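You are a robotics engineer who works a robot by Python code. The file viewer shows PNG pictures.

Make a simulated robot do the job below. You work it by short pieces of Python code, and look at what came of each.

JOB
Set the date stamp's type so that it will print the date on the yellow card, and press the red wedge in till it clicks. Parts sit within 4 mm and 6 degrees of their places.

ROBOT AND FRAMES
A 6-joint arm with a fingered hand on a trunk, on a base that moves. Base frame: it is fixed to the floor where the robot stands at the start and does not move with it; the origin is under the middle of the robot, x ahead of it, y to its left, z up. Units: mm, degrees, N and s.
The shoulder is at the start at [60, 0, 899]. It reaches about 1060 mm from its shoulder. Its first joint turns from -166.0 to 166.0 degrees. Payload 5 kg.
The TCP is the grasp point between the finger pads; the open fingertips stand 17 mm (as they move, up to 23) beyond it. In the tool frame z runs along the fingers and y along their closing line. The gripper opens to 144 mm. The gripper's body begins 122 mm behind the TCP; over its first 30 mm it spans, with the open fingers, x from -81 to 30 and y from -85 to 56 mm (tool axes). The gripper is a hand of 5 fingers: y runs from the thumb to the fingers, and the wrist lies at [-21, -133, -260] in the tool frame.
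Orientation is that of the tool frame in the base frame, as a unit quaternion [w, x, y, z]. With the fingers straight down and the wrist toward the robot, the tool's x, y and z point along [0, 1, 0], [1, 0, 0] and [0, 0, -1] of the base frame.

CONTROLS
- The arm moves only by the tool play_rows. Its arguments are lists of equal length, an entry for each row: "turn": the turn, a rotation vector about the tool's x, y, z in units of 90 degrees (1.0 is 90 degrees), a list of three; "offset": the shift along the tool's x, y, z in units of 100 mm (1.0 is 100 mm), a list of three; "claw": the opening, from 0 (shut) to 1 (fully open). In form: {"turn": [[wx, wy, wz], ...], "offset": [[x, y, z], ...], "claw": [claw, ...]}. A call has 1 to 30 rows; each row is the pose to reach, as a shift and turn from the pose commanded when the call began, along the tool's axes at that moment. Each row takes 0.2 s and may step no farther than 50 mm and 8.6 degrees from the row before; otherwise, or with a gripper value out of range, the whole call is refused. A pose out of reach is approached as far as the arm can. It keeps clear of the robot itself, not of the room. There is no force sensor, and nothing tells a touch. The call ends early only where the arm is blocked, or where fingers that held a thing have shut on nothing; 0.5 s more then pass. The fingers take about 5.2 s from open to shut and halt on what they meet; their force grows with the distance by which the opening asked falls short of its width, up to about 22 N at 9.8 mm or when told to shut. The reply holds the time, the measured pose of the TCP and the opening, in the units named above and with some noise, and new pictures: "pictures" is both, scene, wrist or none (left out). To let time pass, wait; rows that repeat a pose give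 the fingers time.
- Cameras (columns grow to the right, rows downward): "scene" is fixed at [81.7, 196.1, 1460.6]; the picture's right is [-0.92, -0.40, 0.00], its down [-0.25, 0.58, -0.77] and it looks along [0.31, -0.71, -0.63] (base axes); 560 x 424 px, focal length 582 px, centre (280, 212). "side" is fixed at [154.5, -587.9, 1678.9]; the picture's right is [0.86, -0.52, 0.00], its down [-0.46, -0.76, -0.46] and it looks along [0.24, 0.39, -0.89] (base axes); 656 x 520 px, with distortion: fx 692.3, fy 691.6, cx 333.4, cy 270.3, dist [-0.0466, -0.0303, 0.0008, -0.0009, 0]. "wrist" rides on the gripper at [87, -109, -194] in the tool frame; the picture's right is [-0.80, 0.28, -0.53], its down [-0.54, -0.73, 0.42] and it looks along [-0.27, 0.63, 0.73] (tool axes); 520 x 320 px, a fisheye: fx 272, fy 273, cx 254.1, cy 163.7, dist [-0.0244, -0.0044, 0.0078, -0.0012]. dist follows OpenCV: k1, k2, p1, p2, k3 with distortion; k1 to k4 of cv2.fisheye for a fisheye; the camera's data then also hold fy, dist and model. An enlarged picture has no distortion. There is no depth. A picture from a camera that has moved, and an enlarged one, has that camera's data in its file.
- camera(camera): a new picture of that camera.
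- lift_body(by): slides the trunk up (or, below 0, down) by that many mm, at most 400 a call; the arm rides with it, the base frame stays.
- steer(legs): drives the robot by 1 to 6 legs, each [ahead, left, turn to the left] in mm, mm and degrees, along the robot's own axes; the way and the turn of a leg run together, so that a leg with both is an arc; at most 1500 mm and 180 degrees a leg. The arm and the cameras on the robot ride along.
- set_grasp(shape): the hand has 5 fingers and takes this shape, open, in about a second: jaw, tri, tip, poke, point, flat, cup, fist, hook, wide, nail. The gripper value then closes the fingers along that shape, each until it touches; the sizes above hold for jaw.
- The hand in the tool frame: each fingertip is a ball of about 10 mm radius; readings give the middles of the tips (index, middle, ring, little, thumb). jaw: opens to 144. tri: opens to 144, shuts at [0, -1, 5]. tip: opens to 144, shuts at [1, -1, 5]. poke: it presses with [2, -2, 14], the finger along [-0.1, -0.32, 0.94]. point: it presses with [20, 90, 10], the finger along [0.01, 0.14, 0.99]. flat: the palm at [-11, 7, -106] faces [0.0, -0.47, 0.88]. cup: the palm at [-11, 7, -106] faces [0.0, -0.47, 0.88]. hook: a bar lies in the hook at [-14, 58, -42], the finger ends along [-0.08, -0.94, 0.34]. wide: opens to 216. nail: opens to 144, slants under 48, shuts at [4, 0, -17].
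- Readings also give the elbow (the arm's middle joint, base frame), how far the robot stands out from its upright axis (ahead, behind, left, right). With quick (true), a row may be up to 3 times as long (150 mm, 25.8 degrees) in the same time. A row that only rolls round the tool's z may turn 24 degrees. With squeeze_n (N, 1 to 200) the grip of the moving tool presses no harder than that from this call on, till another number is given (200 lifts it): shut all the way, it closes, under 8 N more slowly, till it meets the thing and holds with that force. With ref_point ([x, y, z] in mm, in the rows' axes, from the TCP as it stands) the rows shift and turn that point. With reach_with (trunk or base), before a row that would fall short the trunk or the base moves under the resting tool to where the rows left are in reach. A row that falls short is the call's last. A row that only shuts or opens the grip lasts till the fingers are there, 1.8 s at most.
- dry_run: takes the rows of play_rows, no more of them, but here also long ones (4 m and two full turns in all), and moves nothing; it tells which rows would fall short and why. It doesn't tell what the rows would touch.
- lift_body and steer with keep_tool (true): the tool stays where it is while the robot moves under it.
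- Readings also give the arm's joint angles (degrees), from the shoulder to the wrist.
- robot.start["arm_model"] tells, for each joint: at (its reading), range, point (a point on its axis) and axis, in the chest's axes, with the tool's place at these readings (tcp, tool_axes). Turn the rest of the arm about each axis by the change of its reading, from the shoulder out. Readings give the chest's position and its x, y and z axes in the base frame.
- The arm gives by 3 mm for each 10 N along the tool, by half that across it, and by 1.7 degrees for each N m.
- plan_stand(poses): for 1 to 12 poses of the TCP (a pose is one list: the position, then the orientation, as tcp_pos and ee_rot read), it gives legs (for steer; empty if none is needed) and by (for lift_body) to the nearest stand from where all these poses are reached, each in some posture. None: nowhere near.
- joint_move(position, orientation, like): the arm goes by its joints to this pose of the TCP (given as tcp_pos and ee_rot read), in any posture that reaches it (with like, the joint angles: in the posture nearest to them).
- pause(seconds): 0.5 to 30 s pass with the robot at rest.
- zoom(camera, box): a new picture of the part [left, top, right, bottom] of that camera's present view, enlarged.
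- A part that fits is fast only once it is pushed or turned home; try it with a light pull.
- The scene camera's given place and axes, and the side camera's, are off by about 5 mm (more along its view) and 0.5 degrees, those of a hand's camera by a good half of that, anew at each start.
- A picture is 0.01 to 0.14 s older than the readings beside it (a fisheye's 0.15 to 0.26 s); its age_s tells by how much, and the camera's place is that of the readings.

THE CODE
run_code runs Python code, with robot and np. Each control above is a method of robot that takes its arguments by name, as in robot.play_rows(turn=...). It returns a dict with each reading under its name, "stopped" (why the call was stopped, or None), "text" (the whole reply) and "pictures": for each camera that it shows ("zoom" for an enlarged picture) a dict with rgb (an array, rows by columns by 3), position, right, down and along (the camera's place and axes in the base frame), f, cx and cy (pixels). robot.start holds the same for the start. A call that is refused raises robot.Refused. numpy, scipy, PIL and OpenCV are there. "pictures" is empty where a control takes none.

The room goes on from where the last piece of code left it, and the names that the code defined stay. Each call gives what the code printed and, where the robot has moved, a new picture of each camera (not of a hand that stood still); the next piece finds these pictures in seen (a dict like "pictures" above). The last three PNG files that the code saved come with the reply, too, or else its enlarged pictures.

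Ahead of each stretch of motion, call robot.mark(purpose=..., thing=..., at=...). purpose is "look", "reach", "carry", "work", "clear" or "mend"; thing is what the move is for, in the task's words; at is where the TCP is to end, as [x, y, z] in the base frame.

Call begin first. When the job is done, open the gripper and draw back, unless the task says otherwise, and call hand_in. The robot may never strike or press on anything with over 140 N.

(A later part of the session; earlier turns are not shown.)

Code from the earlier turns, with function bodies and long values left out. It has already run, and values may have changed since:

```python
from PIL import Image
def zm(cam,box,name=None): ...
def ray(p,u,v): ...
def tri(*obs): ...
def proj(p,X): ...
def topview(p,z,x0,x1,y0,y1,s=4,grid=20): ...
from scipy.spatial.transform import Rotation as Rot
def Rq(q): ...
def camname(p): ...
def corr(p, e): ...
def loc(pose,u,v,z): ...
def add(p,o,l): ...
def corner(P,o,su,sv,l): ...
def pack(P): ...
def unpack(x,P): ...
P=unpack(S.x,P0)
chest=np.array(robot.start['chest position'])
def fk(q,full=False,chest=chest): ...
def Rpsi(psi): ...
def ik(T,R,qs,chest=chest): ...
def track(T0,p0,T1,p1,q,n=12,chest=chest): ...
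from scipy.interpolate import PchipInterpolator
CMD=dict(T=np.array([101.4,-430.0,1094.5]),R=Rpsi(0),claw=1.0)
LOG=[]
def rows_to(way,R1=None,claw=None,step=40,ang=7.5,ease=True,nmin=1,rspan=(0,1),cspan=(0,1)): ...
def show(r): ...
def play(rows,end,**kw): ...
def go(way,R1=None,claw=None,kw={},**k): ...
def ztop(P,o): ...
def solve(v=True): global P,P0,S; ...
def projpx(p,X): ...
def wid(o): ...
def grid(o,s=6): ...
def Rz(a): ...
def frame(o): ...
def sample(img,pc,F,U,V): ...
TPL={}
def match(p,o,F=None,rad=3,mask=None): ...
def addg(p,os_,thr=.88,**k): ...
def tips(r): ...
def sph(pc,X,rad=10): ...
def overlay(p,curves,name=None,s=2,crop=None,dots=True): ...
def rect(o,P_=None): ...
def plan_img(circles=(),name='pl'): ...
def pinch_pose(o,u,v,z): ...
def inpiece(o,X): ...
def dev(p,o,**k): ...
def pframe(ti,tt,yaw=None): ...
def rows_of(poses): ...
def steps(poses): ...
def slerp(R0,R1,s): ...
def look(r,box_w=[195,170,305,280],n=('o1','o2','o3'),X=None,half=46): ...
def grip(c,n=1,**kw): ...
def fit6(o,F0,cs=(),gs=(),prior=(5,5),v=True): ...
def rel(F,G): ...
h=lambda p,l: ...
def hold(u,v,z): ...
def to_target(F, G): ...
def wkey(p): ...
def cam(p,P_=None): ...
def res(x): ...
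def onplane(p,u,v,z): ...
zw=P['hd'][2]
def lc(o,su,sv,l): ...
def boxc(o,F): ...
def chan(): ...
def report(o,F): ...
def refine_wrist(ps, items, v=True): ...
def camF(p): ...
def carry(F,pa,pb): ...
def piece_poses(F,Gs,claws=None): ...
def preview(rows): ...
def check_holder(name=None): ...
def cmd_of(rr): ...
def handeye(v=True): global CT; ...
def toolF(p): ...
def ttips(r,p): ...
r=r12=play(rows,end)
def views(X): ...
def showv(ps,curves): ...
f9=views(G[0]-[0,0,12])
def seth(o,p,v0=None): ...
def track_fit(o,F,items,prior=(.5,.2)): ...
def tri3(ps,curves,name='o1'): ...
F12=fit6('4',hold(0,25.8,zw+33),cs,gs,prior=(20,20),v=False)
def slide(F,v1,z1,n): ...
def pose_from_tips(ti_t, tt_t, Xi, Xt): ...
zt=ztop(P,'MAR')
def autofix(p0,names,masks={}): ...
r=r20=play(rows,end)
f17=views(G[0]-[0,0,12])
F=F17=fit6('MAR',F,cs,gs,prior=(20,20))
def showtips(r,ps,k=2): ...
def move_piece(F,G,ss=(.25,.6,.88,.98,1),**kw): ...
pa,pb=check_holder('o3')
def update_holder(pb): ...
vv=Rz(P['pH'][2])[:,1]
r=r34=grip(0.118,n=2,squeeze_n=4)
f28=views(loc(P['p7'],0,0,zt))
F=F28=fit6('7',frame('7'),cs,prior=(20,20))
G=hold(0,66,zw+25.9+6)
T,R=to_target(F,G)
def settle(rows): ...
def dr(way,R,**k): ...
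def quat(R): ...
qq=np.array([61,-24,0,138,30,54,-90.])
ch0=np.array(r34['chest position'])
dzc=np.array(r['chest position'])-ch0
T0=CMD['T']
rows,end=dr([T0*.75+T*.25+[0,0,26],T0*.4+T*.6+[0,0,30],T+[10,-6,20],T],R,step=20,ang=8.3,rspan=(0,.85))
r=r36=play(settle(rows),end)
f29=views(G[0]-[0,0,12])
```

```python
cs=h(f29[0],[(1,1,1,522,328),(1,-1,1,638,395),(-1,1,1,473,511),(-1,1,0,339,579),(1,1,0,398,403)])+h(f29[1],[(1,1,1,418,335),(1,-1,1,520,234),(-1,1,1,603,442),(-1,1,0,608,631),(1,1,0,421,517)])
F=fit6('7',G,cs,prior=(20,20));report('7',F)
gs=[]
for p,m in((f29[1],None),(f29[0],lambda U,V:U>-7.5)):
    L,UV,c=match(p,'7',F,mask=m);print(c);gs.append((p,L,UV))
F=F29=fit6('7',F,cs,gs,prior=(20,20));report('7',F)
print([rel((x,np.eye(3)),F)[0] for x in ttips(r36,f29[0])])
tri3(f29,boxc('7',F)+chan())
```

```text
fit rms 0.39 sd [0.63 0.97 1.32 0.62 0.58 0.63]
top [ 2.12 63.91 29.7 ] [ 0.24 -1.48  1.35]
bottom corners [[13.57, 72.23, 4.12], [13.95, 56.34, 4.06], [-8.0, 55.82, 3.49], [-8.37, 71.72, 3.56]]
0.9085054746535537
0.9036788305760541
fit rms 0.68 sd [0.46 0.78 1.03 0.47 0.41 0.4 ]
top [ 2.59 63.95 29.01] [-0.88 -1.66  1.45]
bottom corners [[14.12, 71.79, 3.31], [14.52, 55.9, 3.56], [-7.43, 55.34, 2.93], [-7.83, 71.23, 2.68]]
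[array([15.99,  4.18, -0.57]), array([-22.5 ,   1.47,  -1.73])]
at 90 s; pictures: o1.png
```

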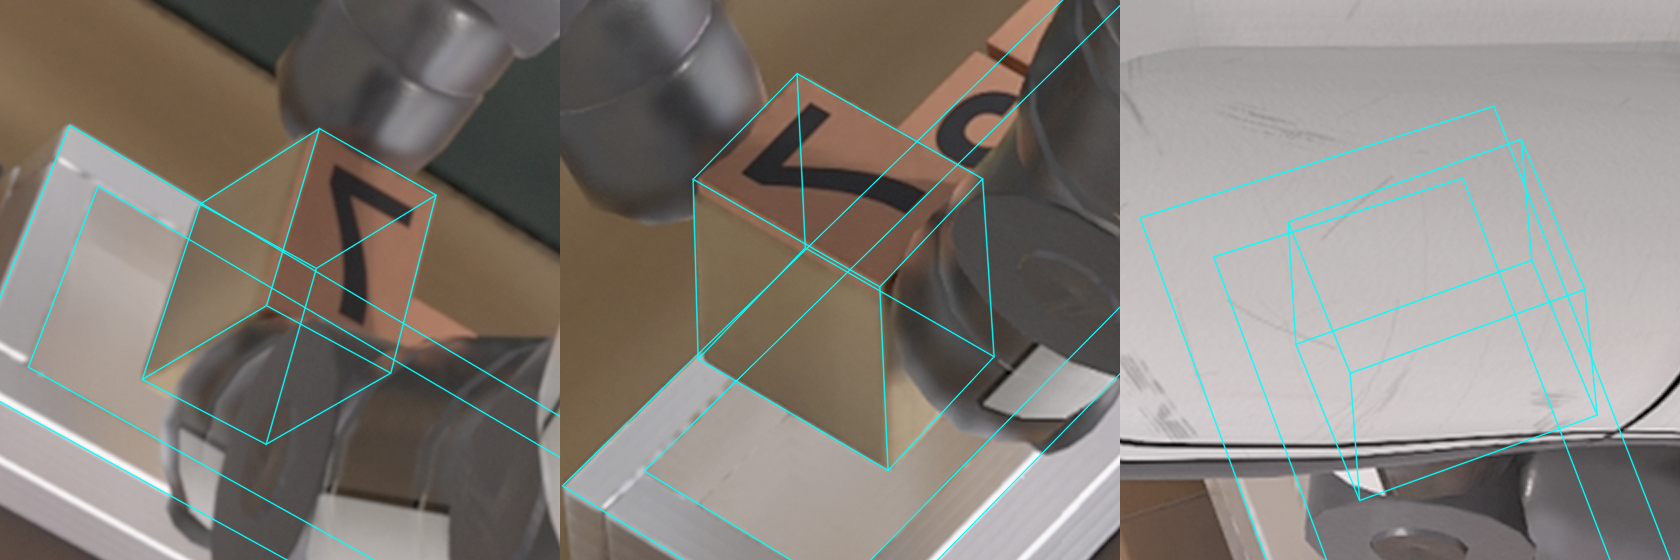

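```python
def intool(F,p): return rel(F,toolF(p))[0]
mid=lambda r:(np.array(r['fingertips'][0])+r['fingertips'][4])/2
print('pick',intool(F28,f28[0]),intool(F28,f28[0])-mid(r34),'now',intool(F29,f29[0]),intool(F29,f29[0])-mid(r36))
print('4',intool(F12,f9[0])-mid(r12),'MAR',intool(F17,f17[0])-mid(r20))
Tt,Rt=toolF(f29[0]);Xp=Tt+Rt@(intool(F28,f28[0])-mid(r34)+mid(r36));print('predicted',rel((Xp,np.eye(3)),hold(0,0,zw))[0])
Fw=fit6('7',(Xp,G[1]),cs[:5],prior=(20,20));report('7',Fw)
F=fit6('7',(Xp,G[1]),cs,prior=(.7,20));report('7',F);print([rel((x,np.eye(3)),F)[0] for x in ttips(r36,f29[0])])
k1=zm('wrist',[205,195,265,255]);k2=zm('scene',[205,298,260,340])
for p,n in((k1,'o1'),(k2,'o2')): overlay(p,[sph(cam(p),x,a) for x,a in zip(ttips(r36,f29[0]),(9.2,10.5))],n)
```

```text
pick [-0.96  2.17 -0.07] [-1.11  1.37 -5.07] now [-3.45  4.09  3.31] [-2.7   3.39 -1.04]
4 [-0.11  1.95 -6.38] MAR [-1.78  1.03 -7.81]
predicted [ 0.27 65.55 32.88]
fit rms 0.18 sd [2.2  2.28 3.94 1.5  1.43 1.48]
top [ 1.31 64.36 30.93] [ 0.83 -1.81  2.4 ]
bottom corners [[12.75, 73.14, 5.51], [13.42, 57.26, 5.29], [-8.51, 56.35, 4.59], [-9.18, 72.23, 4.81]]
fit rms 0.59 sd [0.26 0.37 0.5  0.61 0.57 0.62]
top [ 0.55 65.51 32.31] [ 0.08 -1.53  1.29]
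bottom corners [[12.03, 73.75, 6.72], [12.39, 57.85, 6.71], [-9.55, 57.36, 6.12], [-9.91, 73.25, 6.14]]
[array([17.9 ,  2.61, -3.96]), array([-20.58,  -0.24,  -5.16])]
at 90 s; pictures: o1.png, o2.png
```

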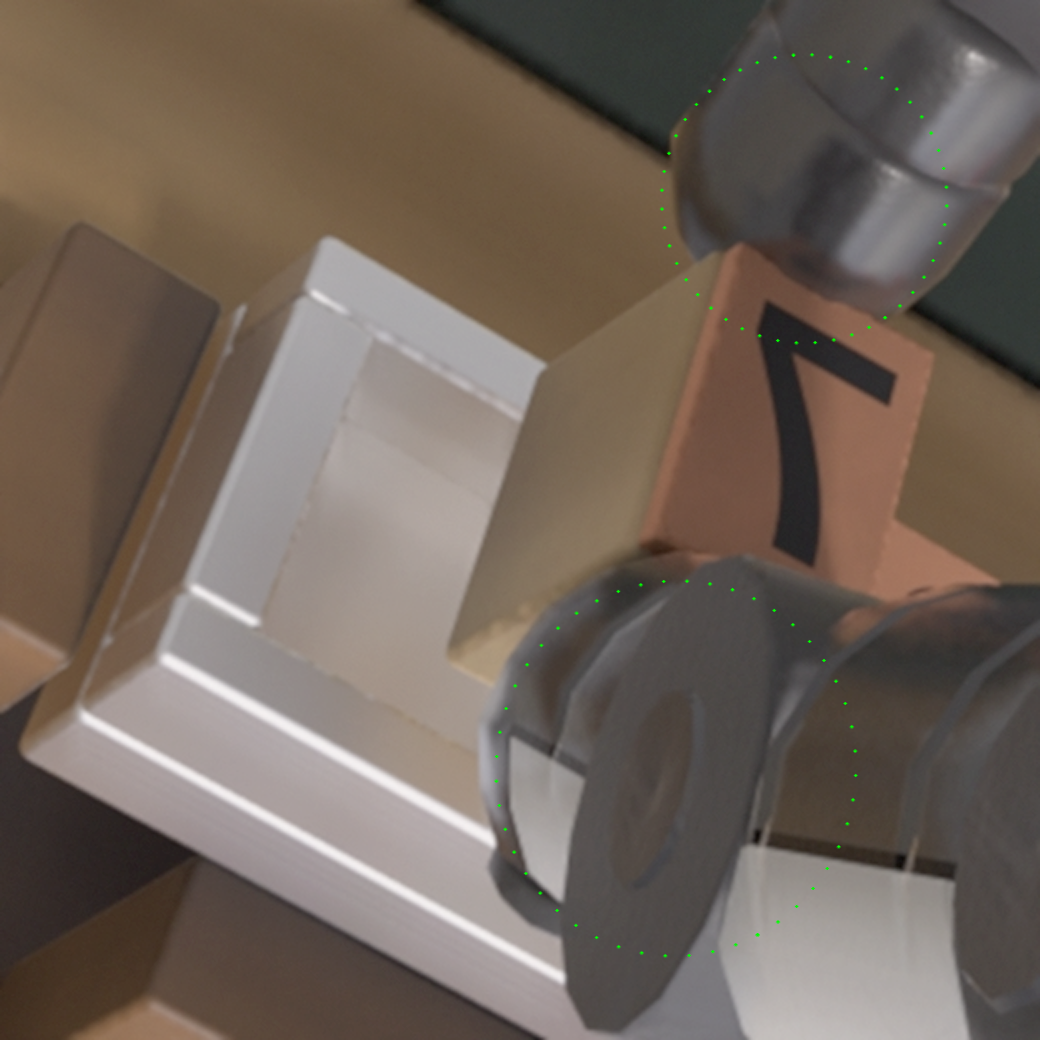

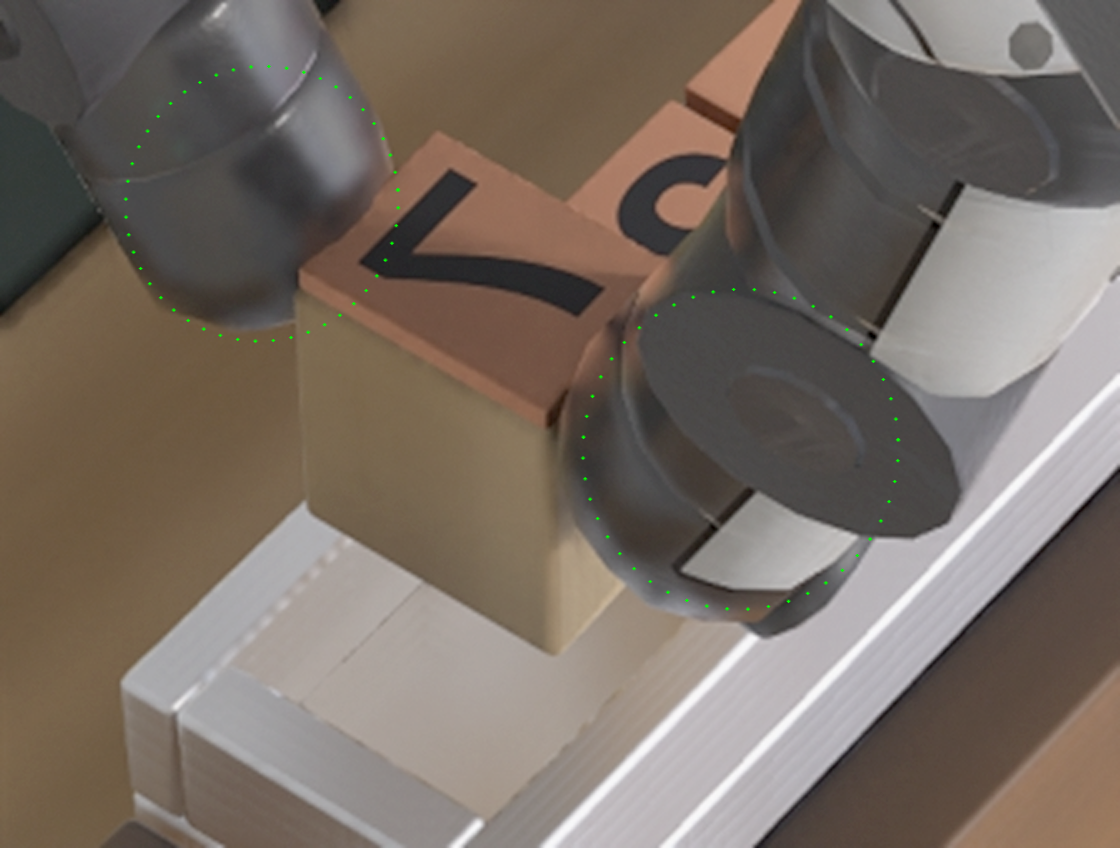

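```python
Hh=hold(0,0,zw)
def t2(a,b):
    X,e=tri((cam(k1),a[0]/2,a[1]/2),(cam(k2),b[0]/2,b[1]/2));return rel((X,np.eye(3)),Hh)[0],e
for n,a,b in(('junction',(310,291),(178,712)),('inner corner',(377,340),(232,668)),('outer',(326,233),(119,685)),('7a',(768,299),(359,263)),('7b',(897,375),(451,168)),('7c',(815,568),(605,290)),('7d',(773,543),(582,316)),('top1',(741,241),(299,268)),('top2',(936,354),(440,131)),('bot',(445,661),(555,658))):
    print(n,*t2(a,b))
print(np.degrees(np.arccos(ray(cam(k1),400,200)[1]@ray(cam(k2),250,130)[1])),Hh[1].T@ray(cam(k1),400,200)[1],Hh[1].T@ray(cam(k2),250,130)[1])
Image.fromarray((np.clip(TPL['7'],0,1)*255).astype(np.uint8)).resize((300,430)).save('o3.png')
```

```text
junction [11.08 88.66  1.03] [0.3, 0.3]
inner corner [11.84 82.3  -1.17] [0.2, 0.2]
outer [16.07 88.96  0.48] [0.2, 0.2]
7a [ 8.82 69.79 30.62] [0.1, 0.1]
7b [ 9.23 59.56 30.44] [0.0, 0.0]
7c [-4.88 60.58 28.56] [0.1, 0.1]
7d [-6.75 65.19 31.49] [0.1, 0.1]
top1 [11.57 72.7  30.75] [0.0, 0.0]
top2 [11.94 57.46 30.65] [0.1, 0.1]
bot [-8.6  71.76  3.66] [0.2, 0.2]
8.87108375717089 [ 0.53 -0.36 -0.77] [ 0.44 -0.49 -0.75]
at 90 s; pictures: o3.png
```

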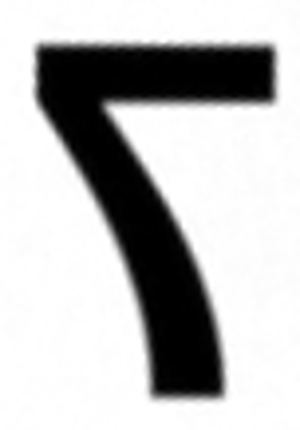

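```python
rd=ray(cam(k1),400,200)[1]
F=F29=(F[0]+rd*0.75,F[1]);report('7',F)
G=hold(-1.3,63,zw+25.9+2.4)
r=r37=move_piece(F,G);print(r['fingertips'])
f30=views(G[0]-[0,0,12]);autofix(f30[0],['5','EXP'])
F=carry(F29,f29[0],f30[0]);report('7',F)
k1=zm('wrist',[205,195,265,255]);k2=zm('scene',[205,298,260,340])
for p,n in((k1,'o1'),(k2,'o2')): overlay(p,boxc('7',F)+chan(),n)
```

```text
top [ 0.95 65.24 31.74] [ 0.08 -1.53  1.29]
bottom corners [[12.43, 73.47, 6.15], [12.79, 57.58, 6.13], [-9.16, 57.08, 5.54], [-9.51, 72.98, 5.56]]
t 91.8 stopped None tcp [349.1, -260.3, 855.1] cmd [ 347.59 -259.31  855.86] err [ 1.51 -0.99 -0.76] rot err [ 0.04 -0.14 -0.08] w 20.9 tips [1.2, 19.9, 4.7] [-2.7, -18.5, 4.0] q [60.1, -20.8, 0.0, 141.3, 34.7, 46.5, -91.0]
[[1.2, 19.9, 4.7], [-12.0, -4.2, -78.6], [-35.1, -7.1, -88.1], [-51.5, -8.0, -95.6], [-2.7, -18.5, 4.0]]
wrist fix [-0.33 -0.56  1.65  0.07 -0.08 -0.07] 0.72
top [ 0.84 61.83 27.94] [-0.34 -0.05  0.38]
bottom corners [[11.79, 69.7, 2.0], [11.9, 53.8, 2.1], [-10.06, 53.66, 2.08], [-10.17, 69.56, 1.99]]
at 92 s; pictures: scene, wrist, side, o1.png, o2.png
```

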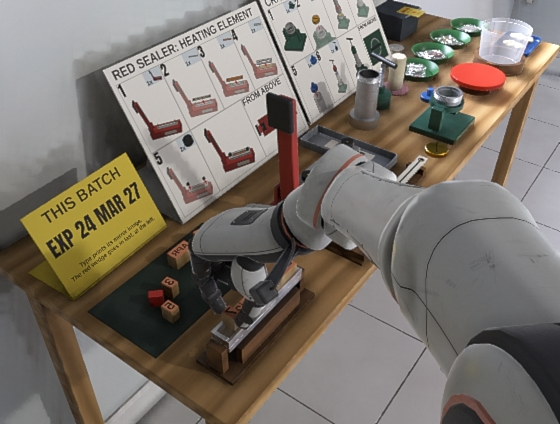

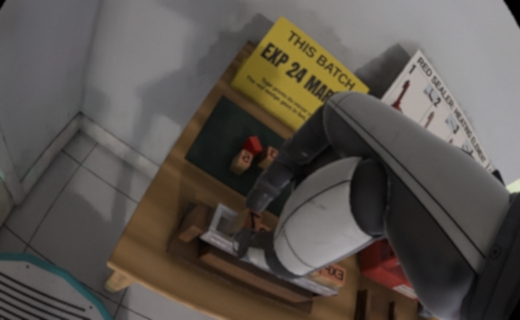

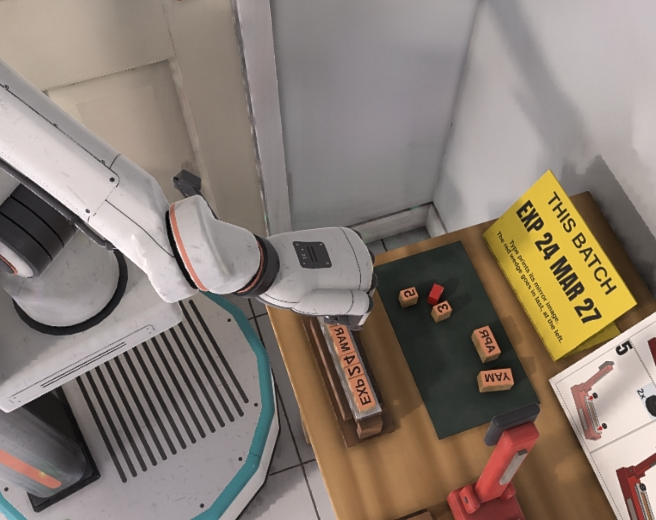

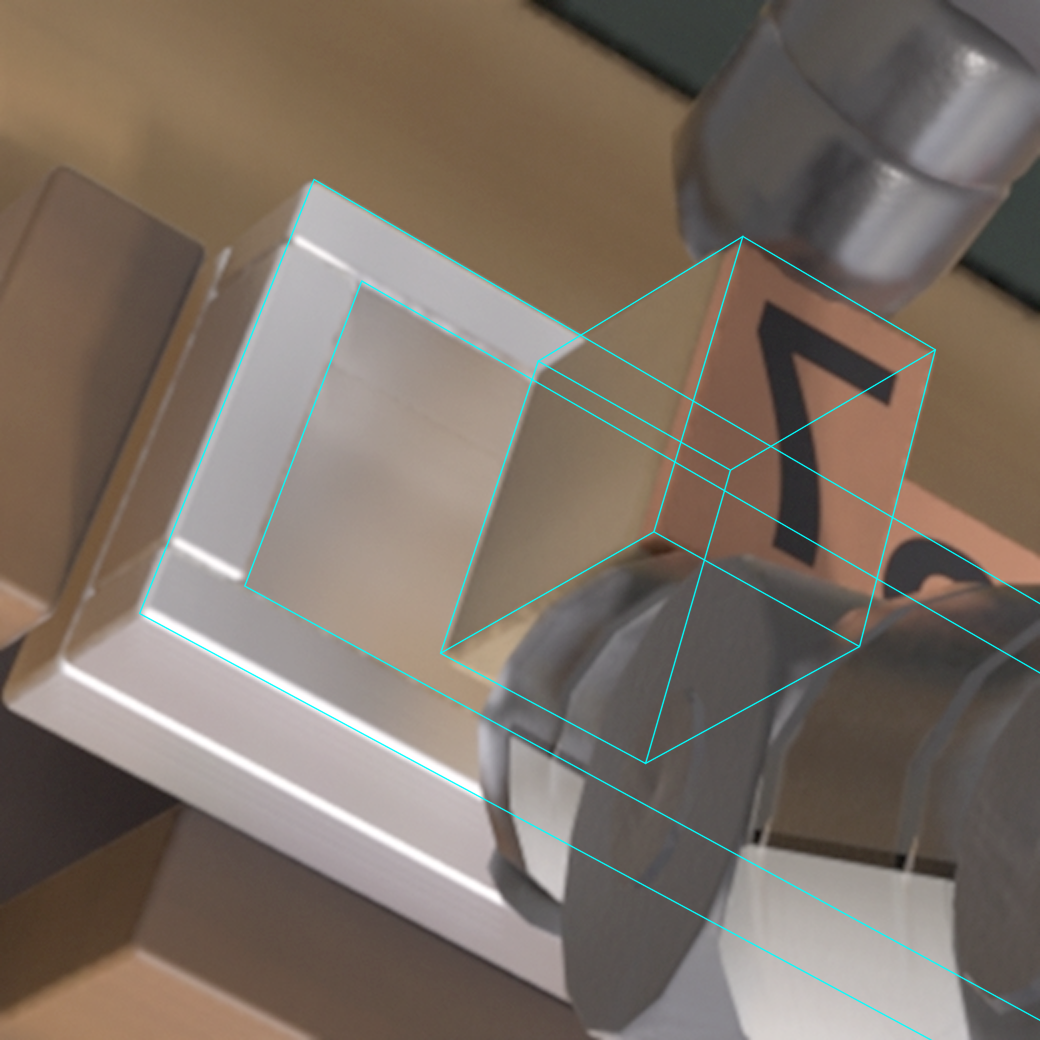

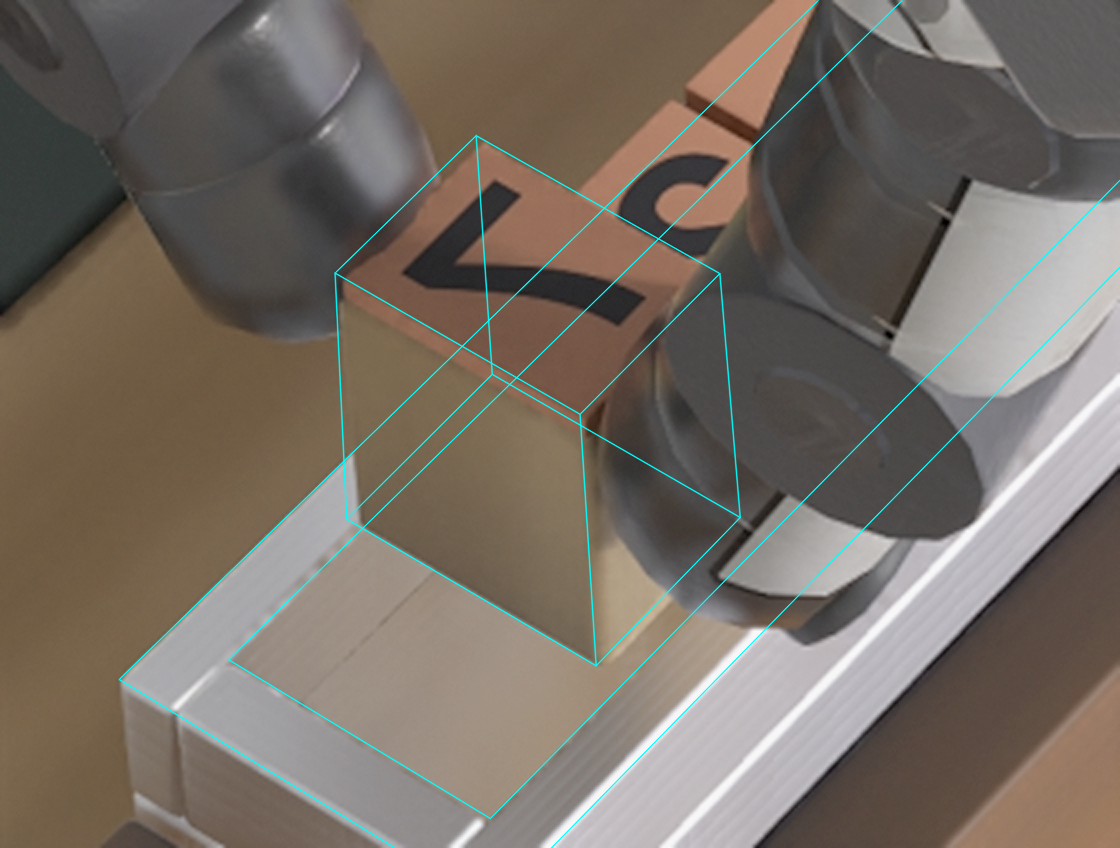

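```python
F=(loc(P['pH'],0.35,62.0,zw+27.6),F[1]);F30=F
r=r38=play(*rows_of(piece_poses(F,[hold(0,62,zw+z) for z in(27.3,26.3,25,23.7,22.8,22.6)])));print(r['fingertips'])
G=hold(0,62,zw+22.6)
k3=zm('wrist',[205,195,265,255]);k4=zm('scene',[205,298,260,340]);autofix(k3,['5','EXP'])
for p,n in((k3,'o1'),(k4,'o2')): overlay(p,boxc('7',G)+chan(),n)
```

```text
t 93.2 stopped None tcp [348.9, -258.7, 850.3] cmd [ 347.27 -259.22  850.87] err [ 1.63  0.52 -0.57] rot err [-0.11  0.19 -0.05] w 20.9 tips [1.2, 19.9, 4.7] [-2.7, -18.5, 4.0] q [60.4, -20.2, 0.0, 141.7, 36.0, 46.1, -91.8]
[[1.2, 19.9, 4.7], [-12.0, -4.2, -78.6], [-35.1, -7.1, -88.1], [-51.5, -8.0, -95.6], [-2.7, -18.5, 4.0]]
wrist fix [-0.1  -0.31  0.09  0.02 -0.04 -0.06] 0.26
at 93 s; pictures: scene, wrist, side, o1.png, o2.png
```

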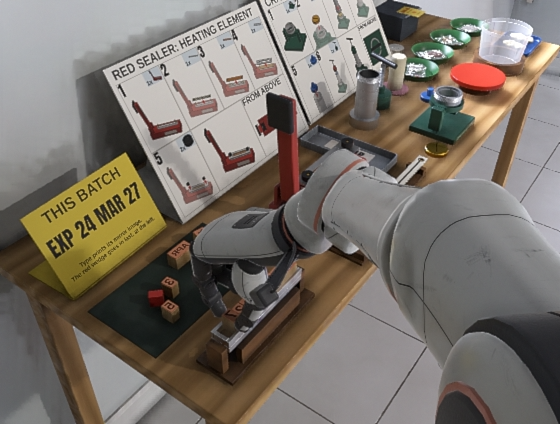

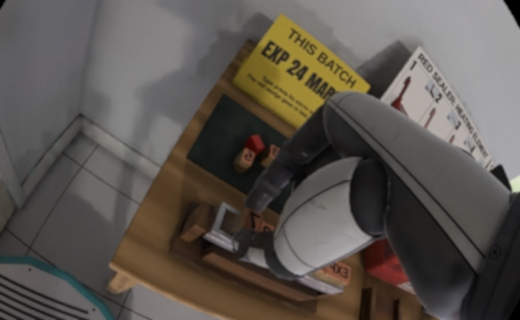

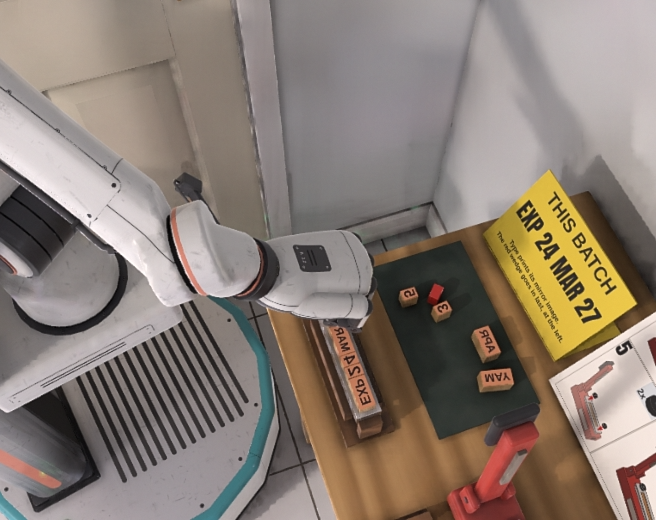

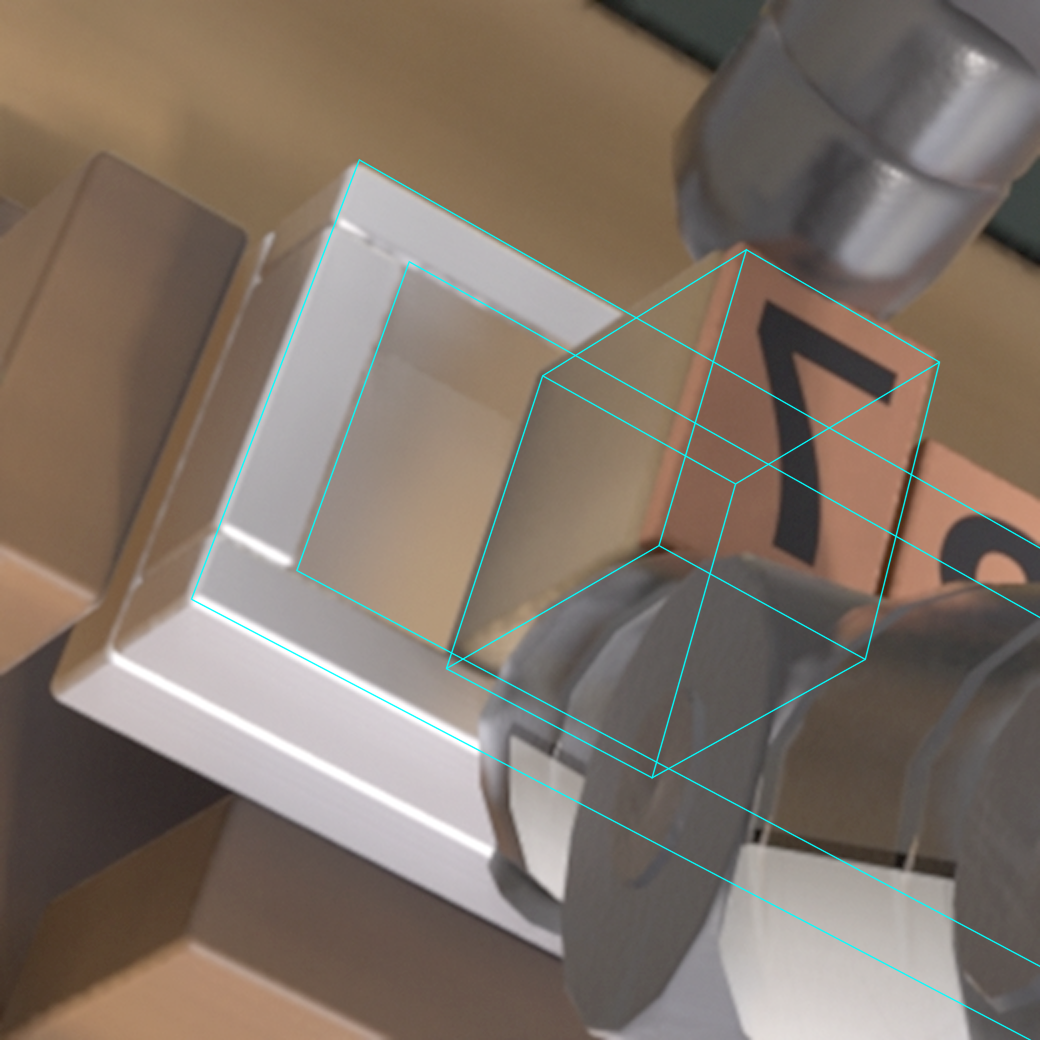

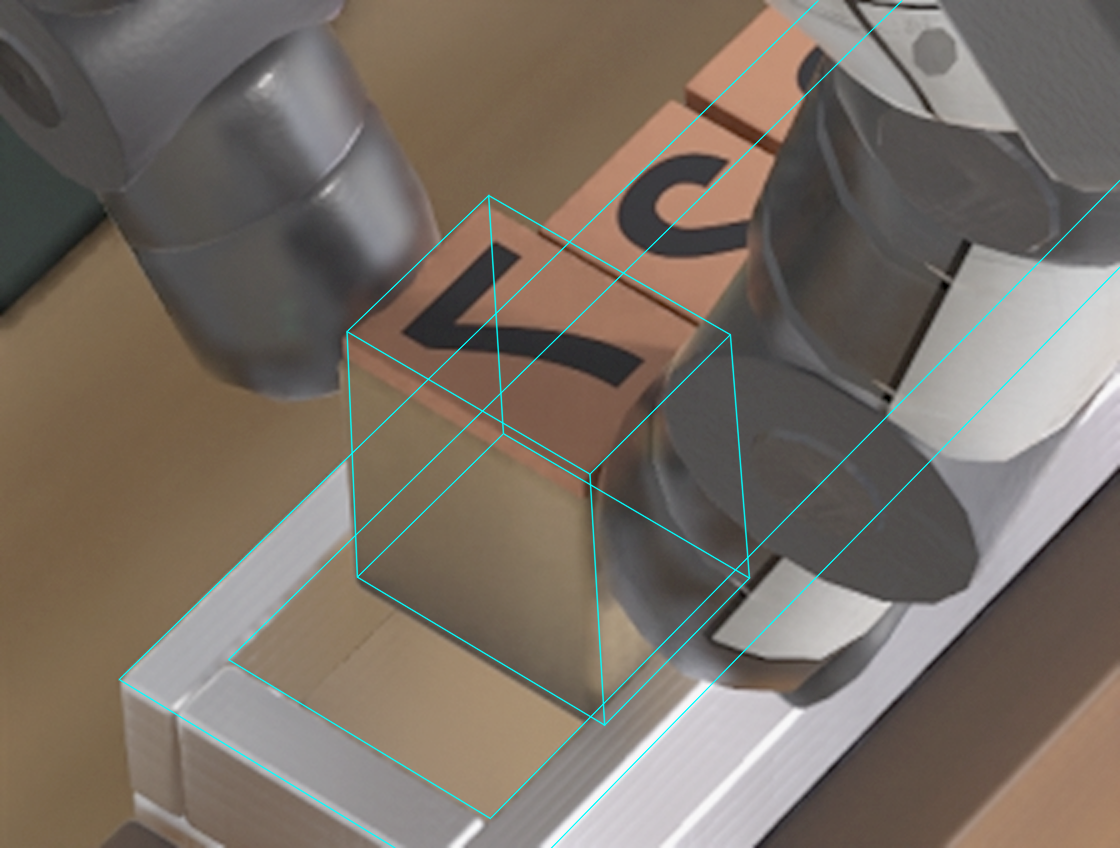

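```python
F=hold(0,62.5,zw+22.6)
r=r39=play(*rows_of(piece_poses(F,[hold(0,v,zw+z) for v,z in((62.3,21.3),(61.8,19.2),(60.8,17.4),(59.7,16.6),(58.9,16.4),(58.5,16.4),(58.4,16.4))])));print(r['fingertips'])
G=hold(0,58.4,zw+16.4)
k3=zm('wrist',[205,195,265,255]);k4=zm('scene',[205,298,260,340]);autofix(k3,['5','EXP'])
for p,n in((k3,'o1'),(k4,'o2')): overlay(p,boxc('7',G)+chan(),n)
```

```text
t 94.7 stopped None tcp [347.3, -262.8, 845.3] cmd [ 346.43 -263.23  844.67] err [0.87 0.43 0.63] rot err [-0.11  0.19 -0.05] w 20.5 tips [1.2, 19.9, 4.7] [-2.7, -18.5, 4.0] q [61.1, -19.1, 0.0, 141.8, 37.4, 45.7, -93.7]
[[1.2, 19.9, 4.7], [-12.0, -4.2, -78.6], [-35.1, -7.1, -88.1], [-51.5, -8.0, -95.6], [-2.7, -18.5, 4.0]]
skip EXP 0.88
wrist fix [-0.36 -0.08 -0.01  0.01 -0.06 -0.  ] 0.25
at 95 s; pictures: scene, wrist, side, o1.png, o2.png
```

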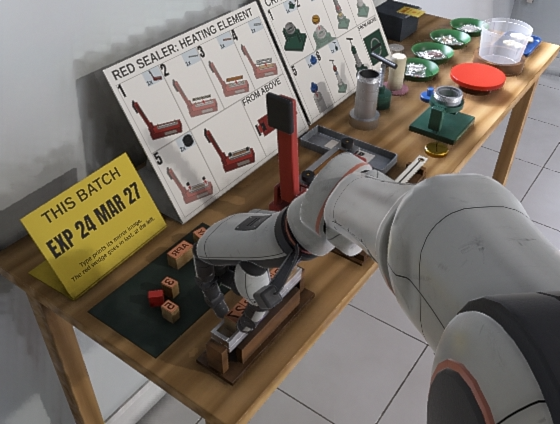

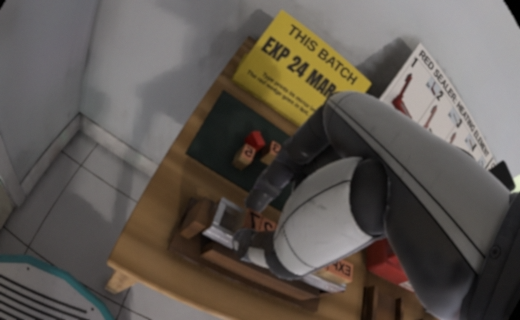

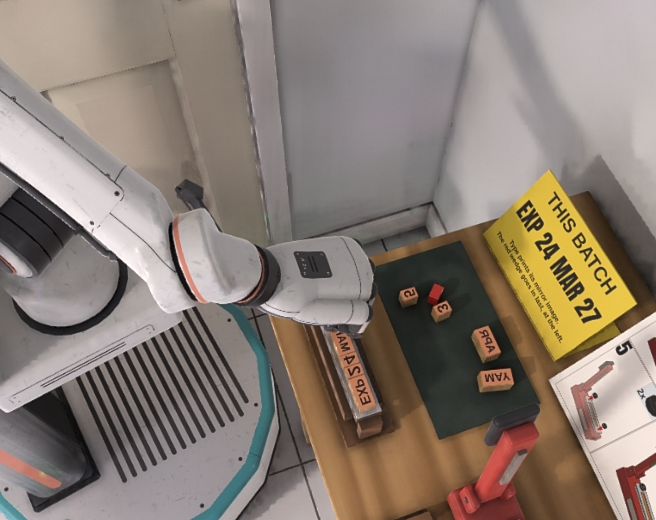

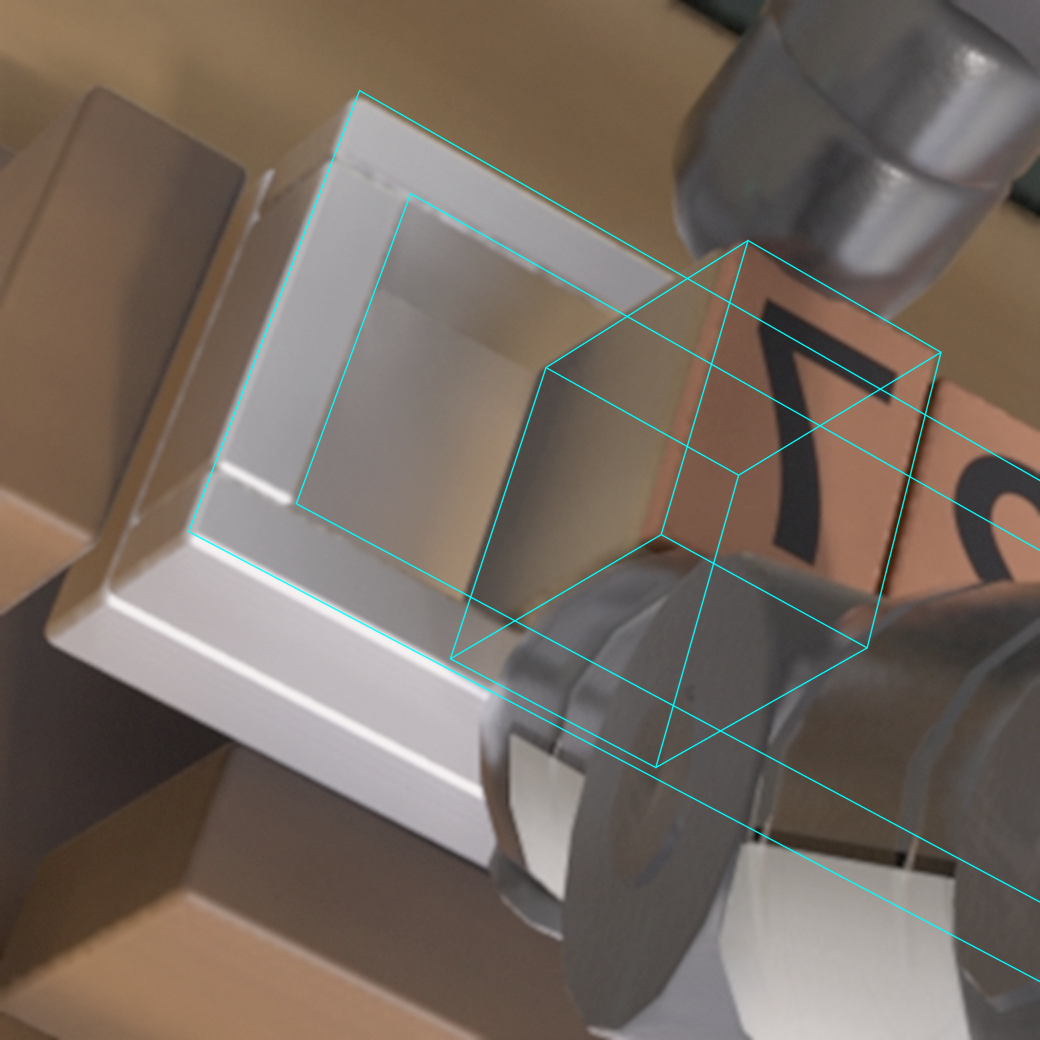

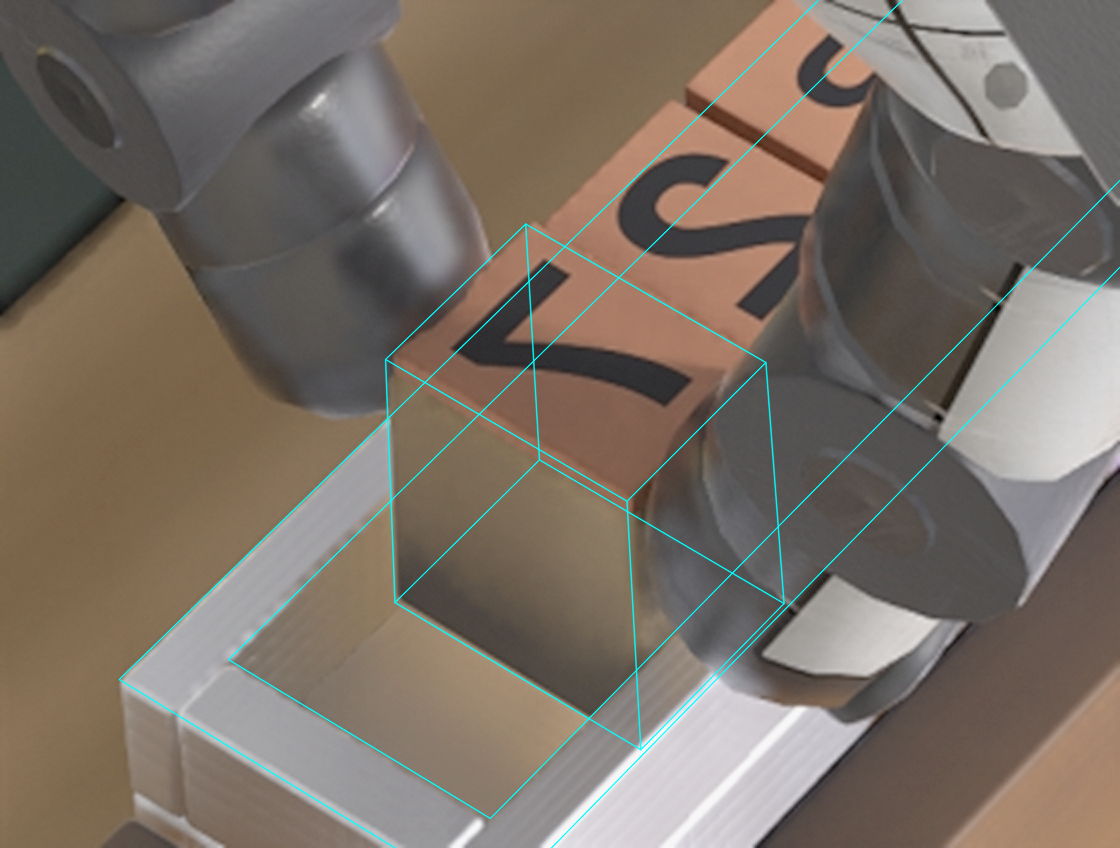

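```python
_ztop=ztop
def ztop(P,o): return P['zm'][0]+P['wd'][2] if o=='W' else _ztop(P,o)
wz=zm('side',[400,270,470,326]);overlay(wz,boxc('W',frame('W')),'o3',s=1)
robot.mark(purpose='clear',thing='type 7',at=(CMD['T']+[0,0,30]).tolist())
r=r40=grip(0.23);print(r['fingertips'])
assert r['fingertips'][0][1]>22 and r['fingertips'][4][1]<-24
T,R=pose_from_tips([.4,31.3,5.8],[-.4,-32.8,3.9],loc(P['pW'],29.3,-6.4,zt+14),loc(P['pW'],-34.5,0.2,zt+14))
T0=CMD['T']
rows,end=dr([T0+[0,0,24],T0*.5+T*.5+[0,0,40],T+[-8,2,16],T],R,claw=0.3,step=22,ang=8.3,rspan=(.12,.94),cspan=(.1,.4))
rows=settle(rows);assert robot.dry_run(**rows)['text'].startswith('every')
robot.mark(purpose='reach',thing='red wedge',at=(T-[0,0,23]).tolist())
r=r41=play(rows,end);print(r['fingertips'])
f31=views(loc(P['pW'],0,0,zt))
autofix(f31[0],['APR','3','5'])
print([inpiece('W',x) for x in ttips(r,f31[0])],[inpiece('W',x) for x in tips(r)])
for p,n in zip(f31[:2],('o1','o2')): overlay(p,[sph(cam(p),x,a) for x,a in zip(ttips(r,f31[0]),(9.2,10.5))]+boxc('W',frame('W')),n,s=2 if n=='o1' else 1)
```

```text
t 96.2 stopped None tcp [347.1, -262.7, 845.3] cmd [ 346.43 -263.23  844.67] err [0.67 0.53 0.63] rot err [-0.11  0.19  0.11] w 32.8 tips [-0.1, 27.3, 6.1] [-1.1, -28.5, 3.4] q [61.1, -19.1, 0.0, 141.8, 37.3, 45.7, -93.6]
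[[-0.1, 27.3, 6.1], [-12.7, -6.9, -68.5], [-35.2, -11.7, -80.8], [-51.9, -11.5, -89.4], [-1.1, -28.5, 3.4]]
28 would fall short: row 8, 9, 10, 11, 12, 13, 14, 15, 16, 17, 18, 19, 20, 21, 22, 23, 24, 25, 26, 27, 28 (row 8: the arm would meet the robot's body; short by 6.0 mm and 6.0 degrees; another posture of the arm reaches the last pose; with reach_with the robot looks for a place from which the rows are in reach)
Traceback (most recent call last):
  File "code67", line 11, in <module>
    rows=settle(rows);assert robot.dry_run(**rows)['text'].startswith('every')
                             ~~~~~~~~~~~~~~~~~~~~~~~~~~~~~~~~~~~~~~~~^^^^^^^^^
AssertionError
at 96 s; pictures: scene, wrist, side, o3.png
```

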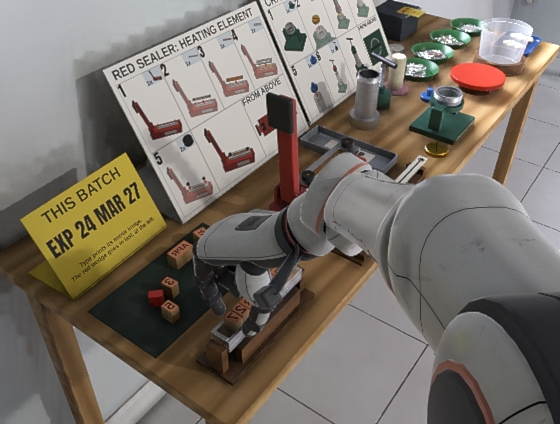

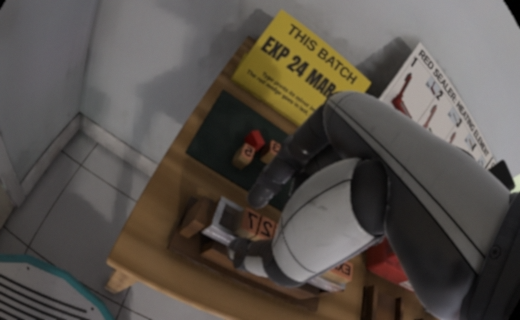

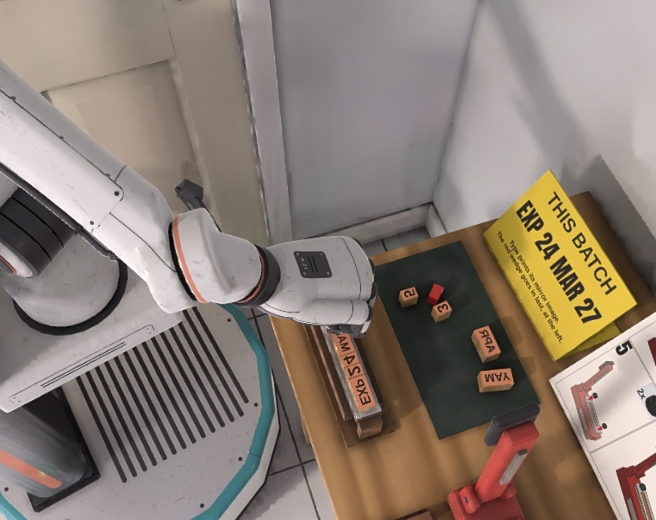

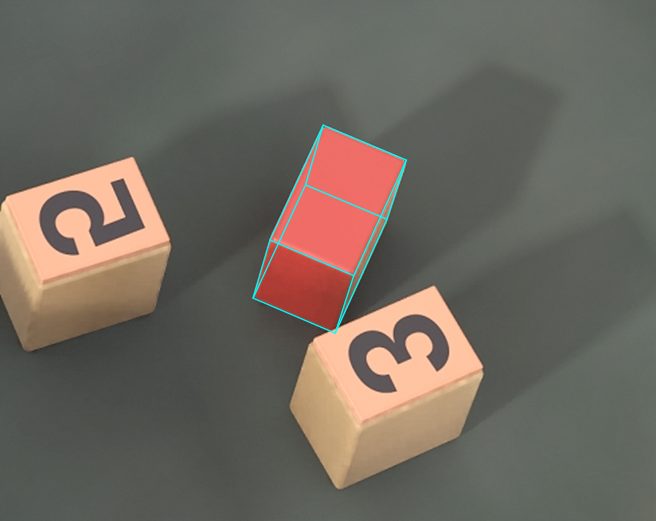

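```python
n=25;k=np.arange(1,n+1)
pos=PchipInterpolator([0,3,6,10,15,21,24,25],np.array([T0,T0+[0,0,23],T0+[22,-8,32],T0*.45+T*.55+[0,-4,42],T0*.15+T*.85+[0,0,32],T+[-3,1,12],T+[0,0,.7],T]))(k)
sr=PchipInterpolator([0,4,6,22,24,25],[0,0,.05,.96,1,1])(k)
poses=[(x,slerp(CMD['R'],R,s),0.23 if i<3 else 0.3) for i,(x,s) in enumerate(zip(pos,sr))];print(steps(poses))
rows,end=rows_of(poses);t=robot.dry_run(**rows)['text'];print(t);assert t.startswith('every')
robot.mark(purpose='reach',thing='red wedge',at=(T-[0,0,23]).tolist())
r=r41=play(rows,end);print(r['fingertips'])
f31=views(loc(P['pW'],0,0,zt))
autofix(f31[0],['APR','3','5'])
print([inpiece('W',x) for x in ttips(r,f31[0])],[inpiece('W',x) for x in tips(r)])
for p,n in zip(f31[:2],('o1','o2')): overlay(p,[sph(cam(p),x,a) for x,a in zip(ttips(r,f31[0]),(9.2,10.5))]+boxc('W',frame('W')),n,s=2)
pa,pb=check_holder('o3');seth('7_h',pa,58.4);seth('2b_h',pa)
```

```text
(np.float64(19.203004111607385), np.float64(9.915537918837188))
every row is in reach
fingertips at the last pose, as now bent (base frame): [[482.0, -307.0, 805.0], [509.0, -279.0, 879.0], [502.0, -258.0, 890.0], [497.0, -241.0, 899.0], [531.0, -281.0, 806.0]]
Traceback (most recent call last):
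  File "code68", line 8, in <module>
    r=r41=play(rows,end);print(r['fingertips'])
          ~~~~^^^^^^^^^^
  File "code11", line 23, in play
    r=robot.play_rows(**rows,**kw)
Refused: row 11 steps farther than a row can; nothing moved
at 96 s; pictures: scene, wrist, side
```

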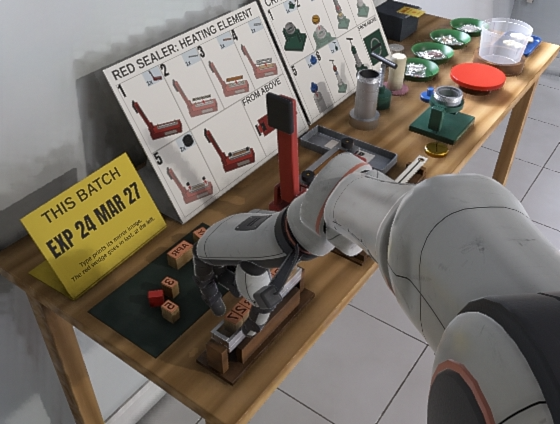

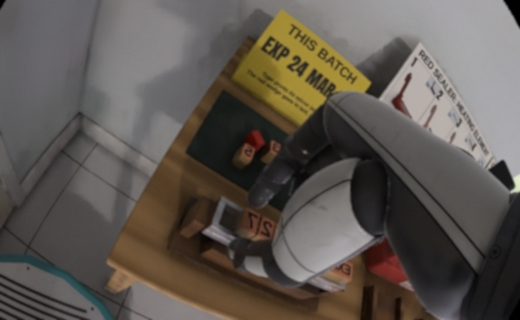

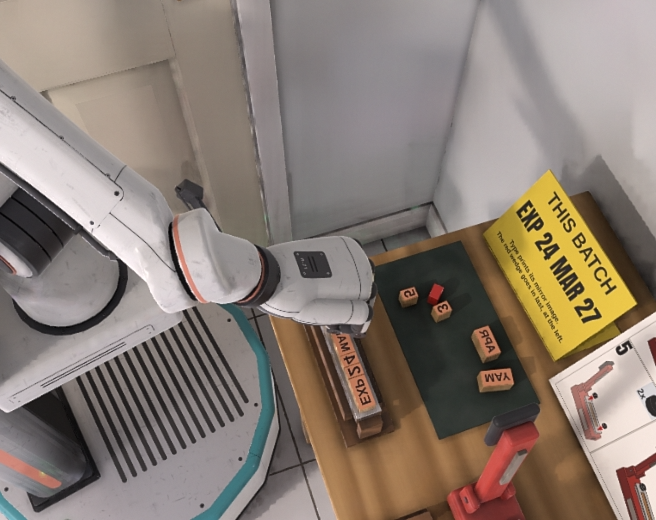

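```python
w=np.array([0,0,0,0,.3,.7]+[1]*16+[.6,.2,0]);sr=np.cumsum(w)/w.sum()
poses=[(x,slerp(CMD['R'],R,s),0.23 if i<3 else 0.3) for i,(x,s) in enumerate(zip(pos,sr))];print(steps(poses))
rows,end=rows_of(poses);t=robot.dry_run(**rows)['text'];print(t);assert t.startswith('every')
r=r41=play(rows,end);print(r['fingertips'])
f31=views(loc(P['pW'],0,0,zt))
autofix(f31[0],['APR','3','5'])
print([inpiece('W',x) for x in ttips(r,f31[0])],[inpiece('W',x) for x in tips(r)])
for p,n in zip(f31[:2],('o1','o2')): overlay(p,[sph(cam(p),x,a) for x,a in zip(ttips(r,f31[0]),(9.2,10.5))]+boxc('W',frame('W')),n,s=2)
pa,pb=check_holder('o3');seth('7_h',pa,58.4);seth('2b_h',pa)
```

```text
(np.float64(19.203004111607385), np.float64(7.869044249717055))
every row is in reach
fingertips at the last pose, as now bent (base frame): [[482.0, -307.0, 805.0], [509.0, -279.0, 879.0], [502.0, -258.0, 890.0], [497.0, -241.0, 899.0], [531.0, -281.0, 806.0]]
t 102.5 stopped None tcp [506.8, -294.3, 811.1] cmd [ 505.43 -295.11  809.96] err [1.37 0.81 1.14] rot err [-0.03  0.24 -0.09] w 42.4 tips [0.8, 31.7, 5.9] [-0.7, -33.1, 3.3] q [20.6, 31.4, 0.0, 85.9, -63.4, 110.9, 103.4]
[[0.8, 31.7, 5.9], [-11.7, -5.4, -67.3], [-34.9, -10.2, -79.2], [-51.8, -11.5, -87.9], [-0.7, -33.1, 3.3]]
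wrist fix [-0.47 -0.21 -0.86  0.06 -0.11 -0.08] 0.47
[array([27.43, -5.43, 18.22]), array([-37.17,   0.52,  18.9 ])] [array([28.16, -5.9 , 19.62]), array([-36.44,  -0.03,  20.26])]
EXP (array([0., 0.]), -0.0, np.float64(1.0))
7_h [-0.13 59.56 14.61] [0.   0.   0.41] 1.0
2b_h [-0.22 42.44 14.61] [0.   0.   0.34] 1.0
at 102 s; pictures: scene, wrist, side, o1.png, o2.png, o3.png
```

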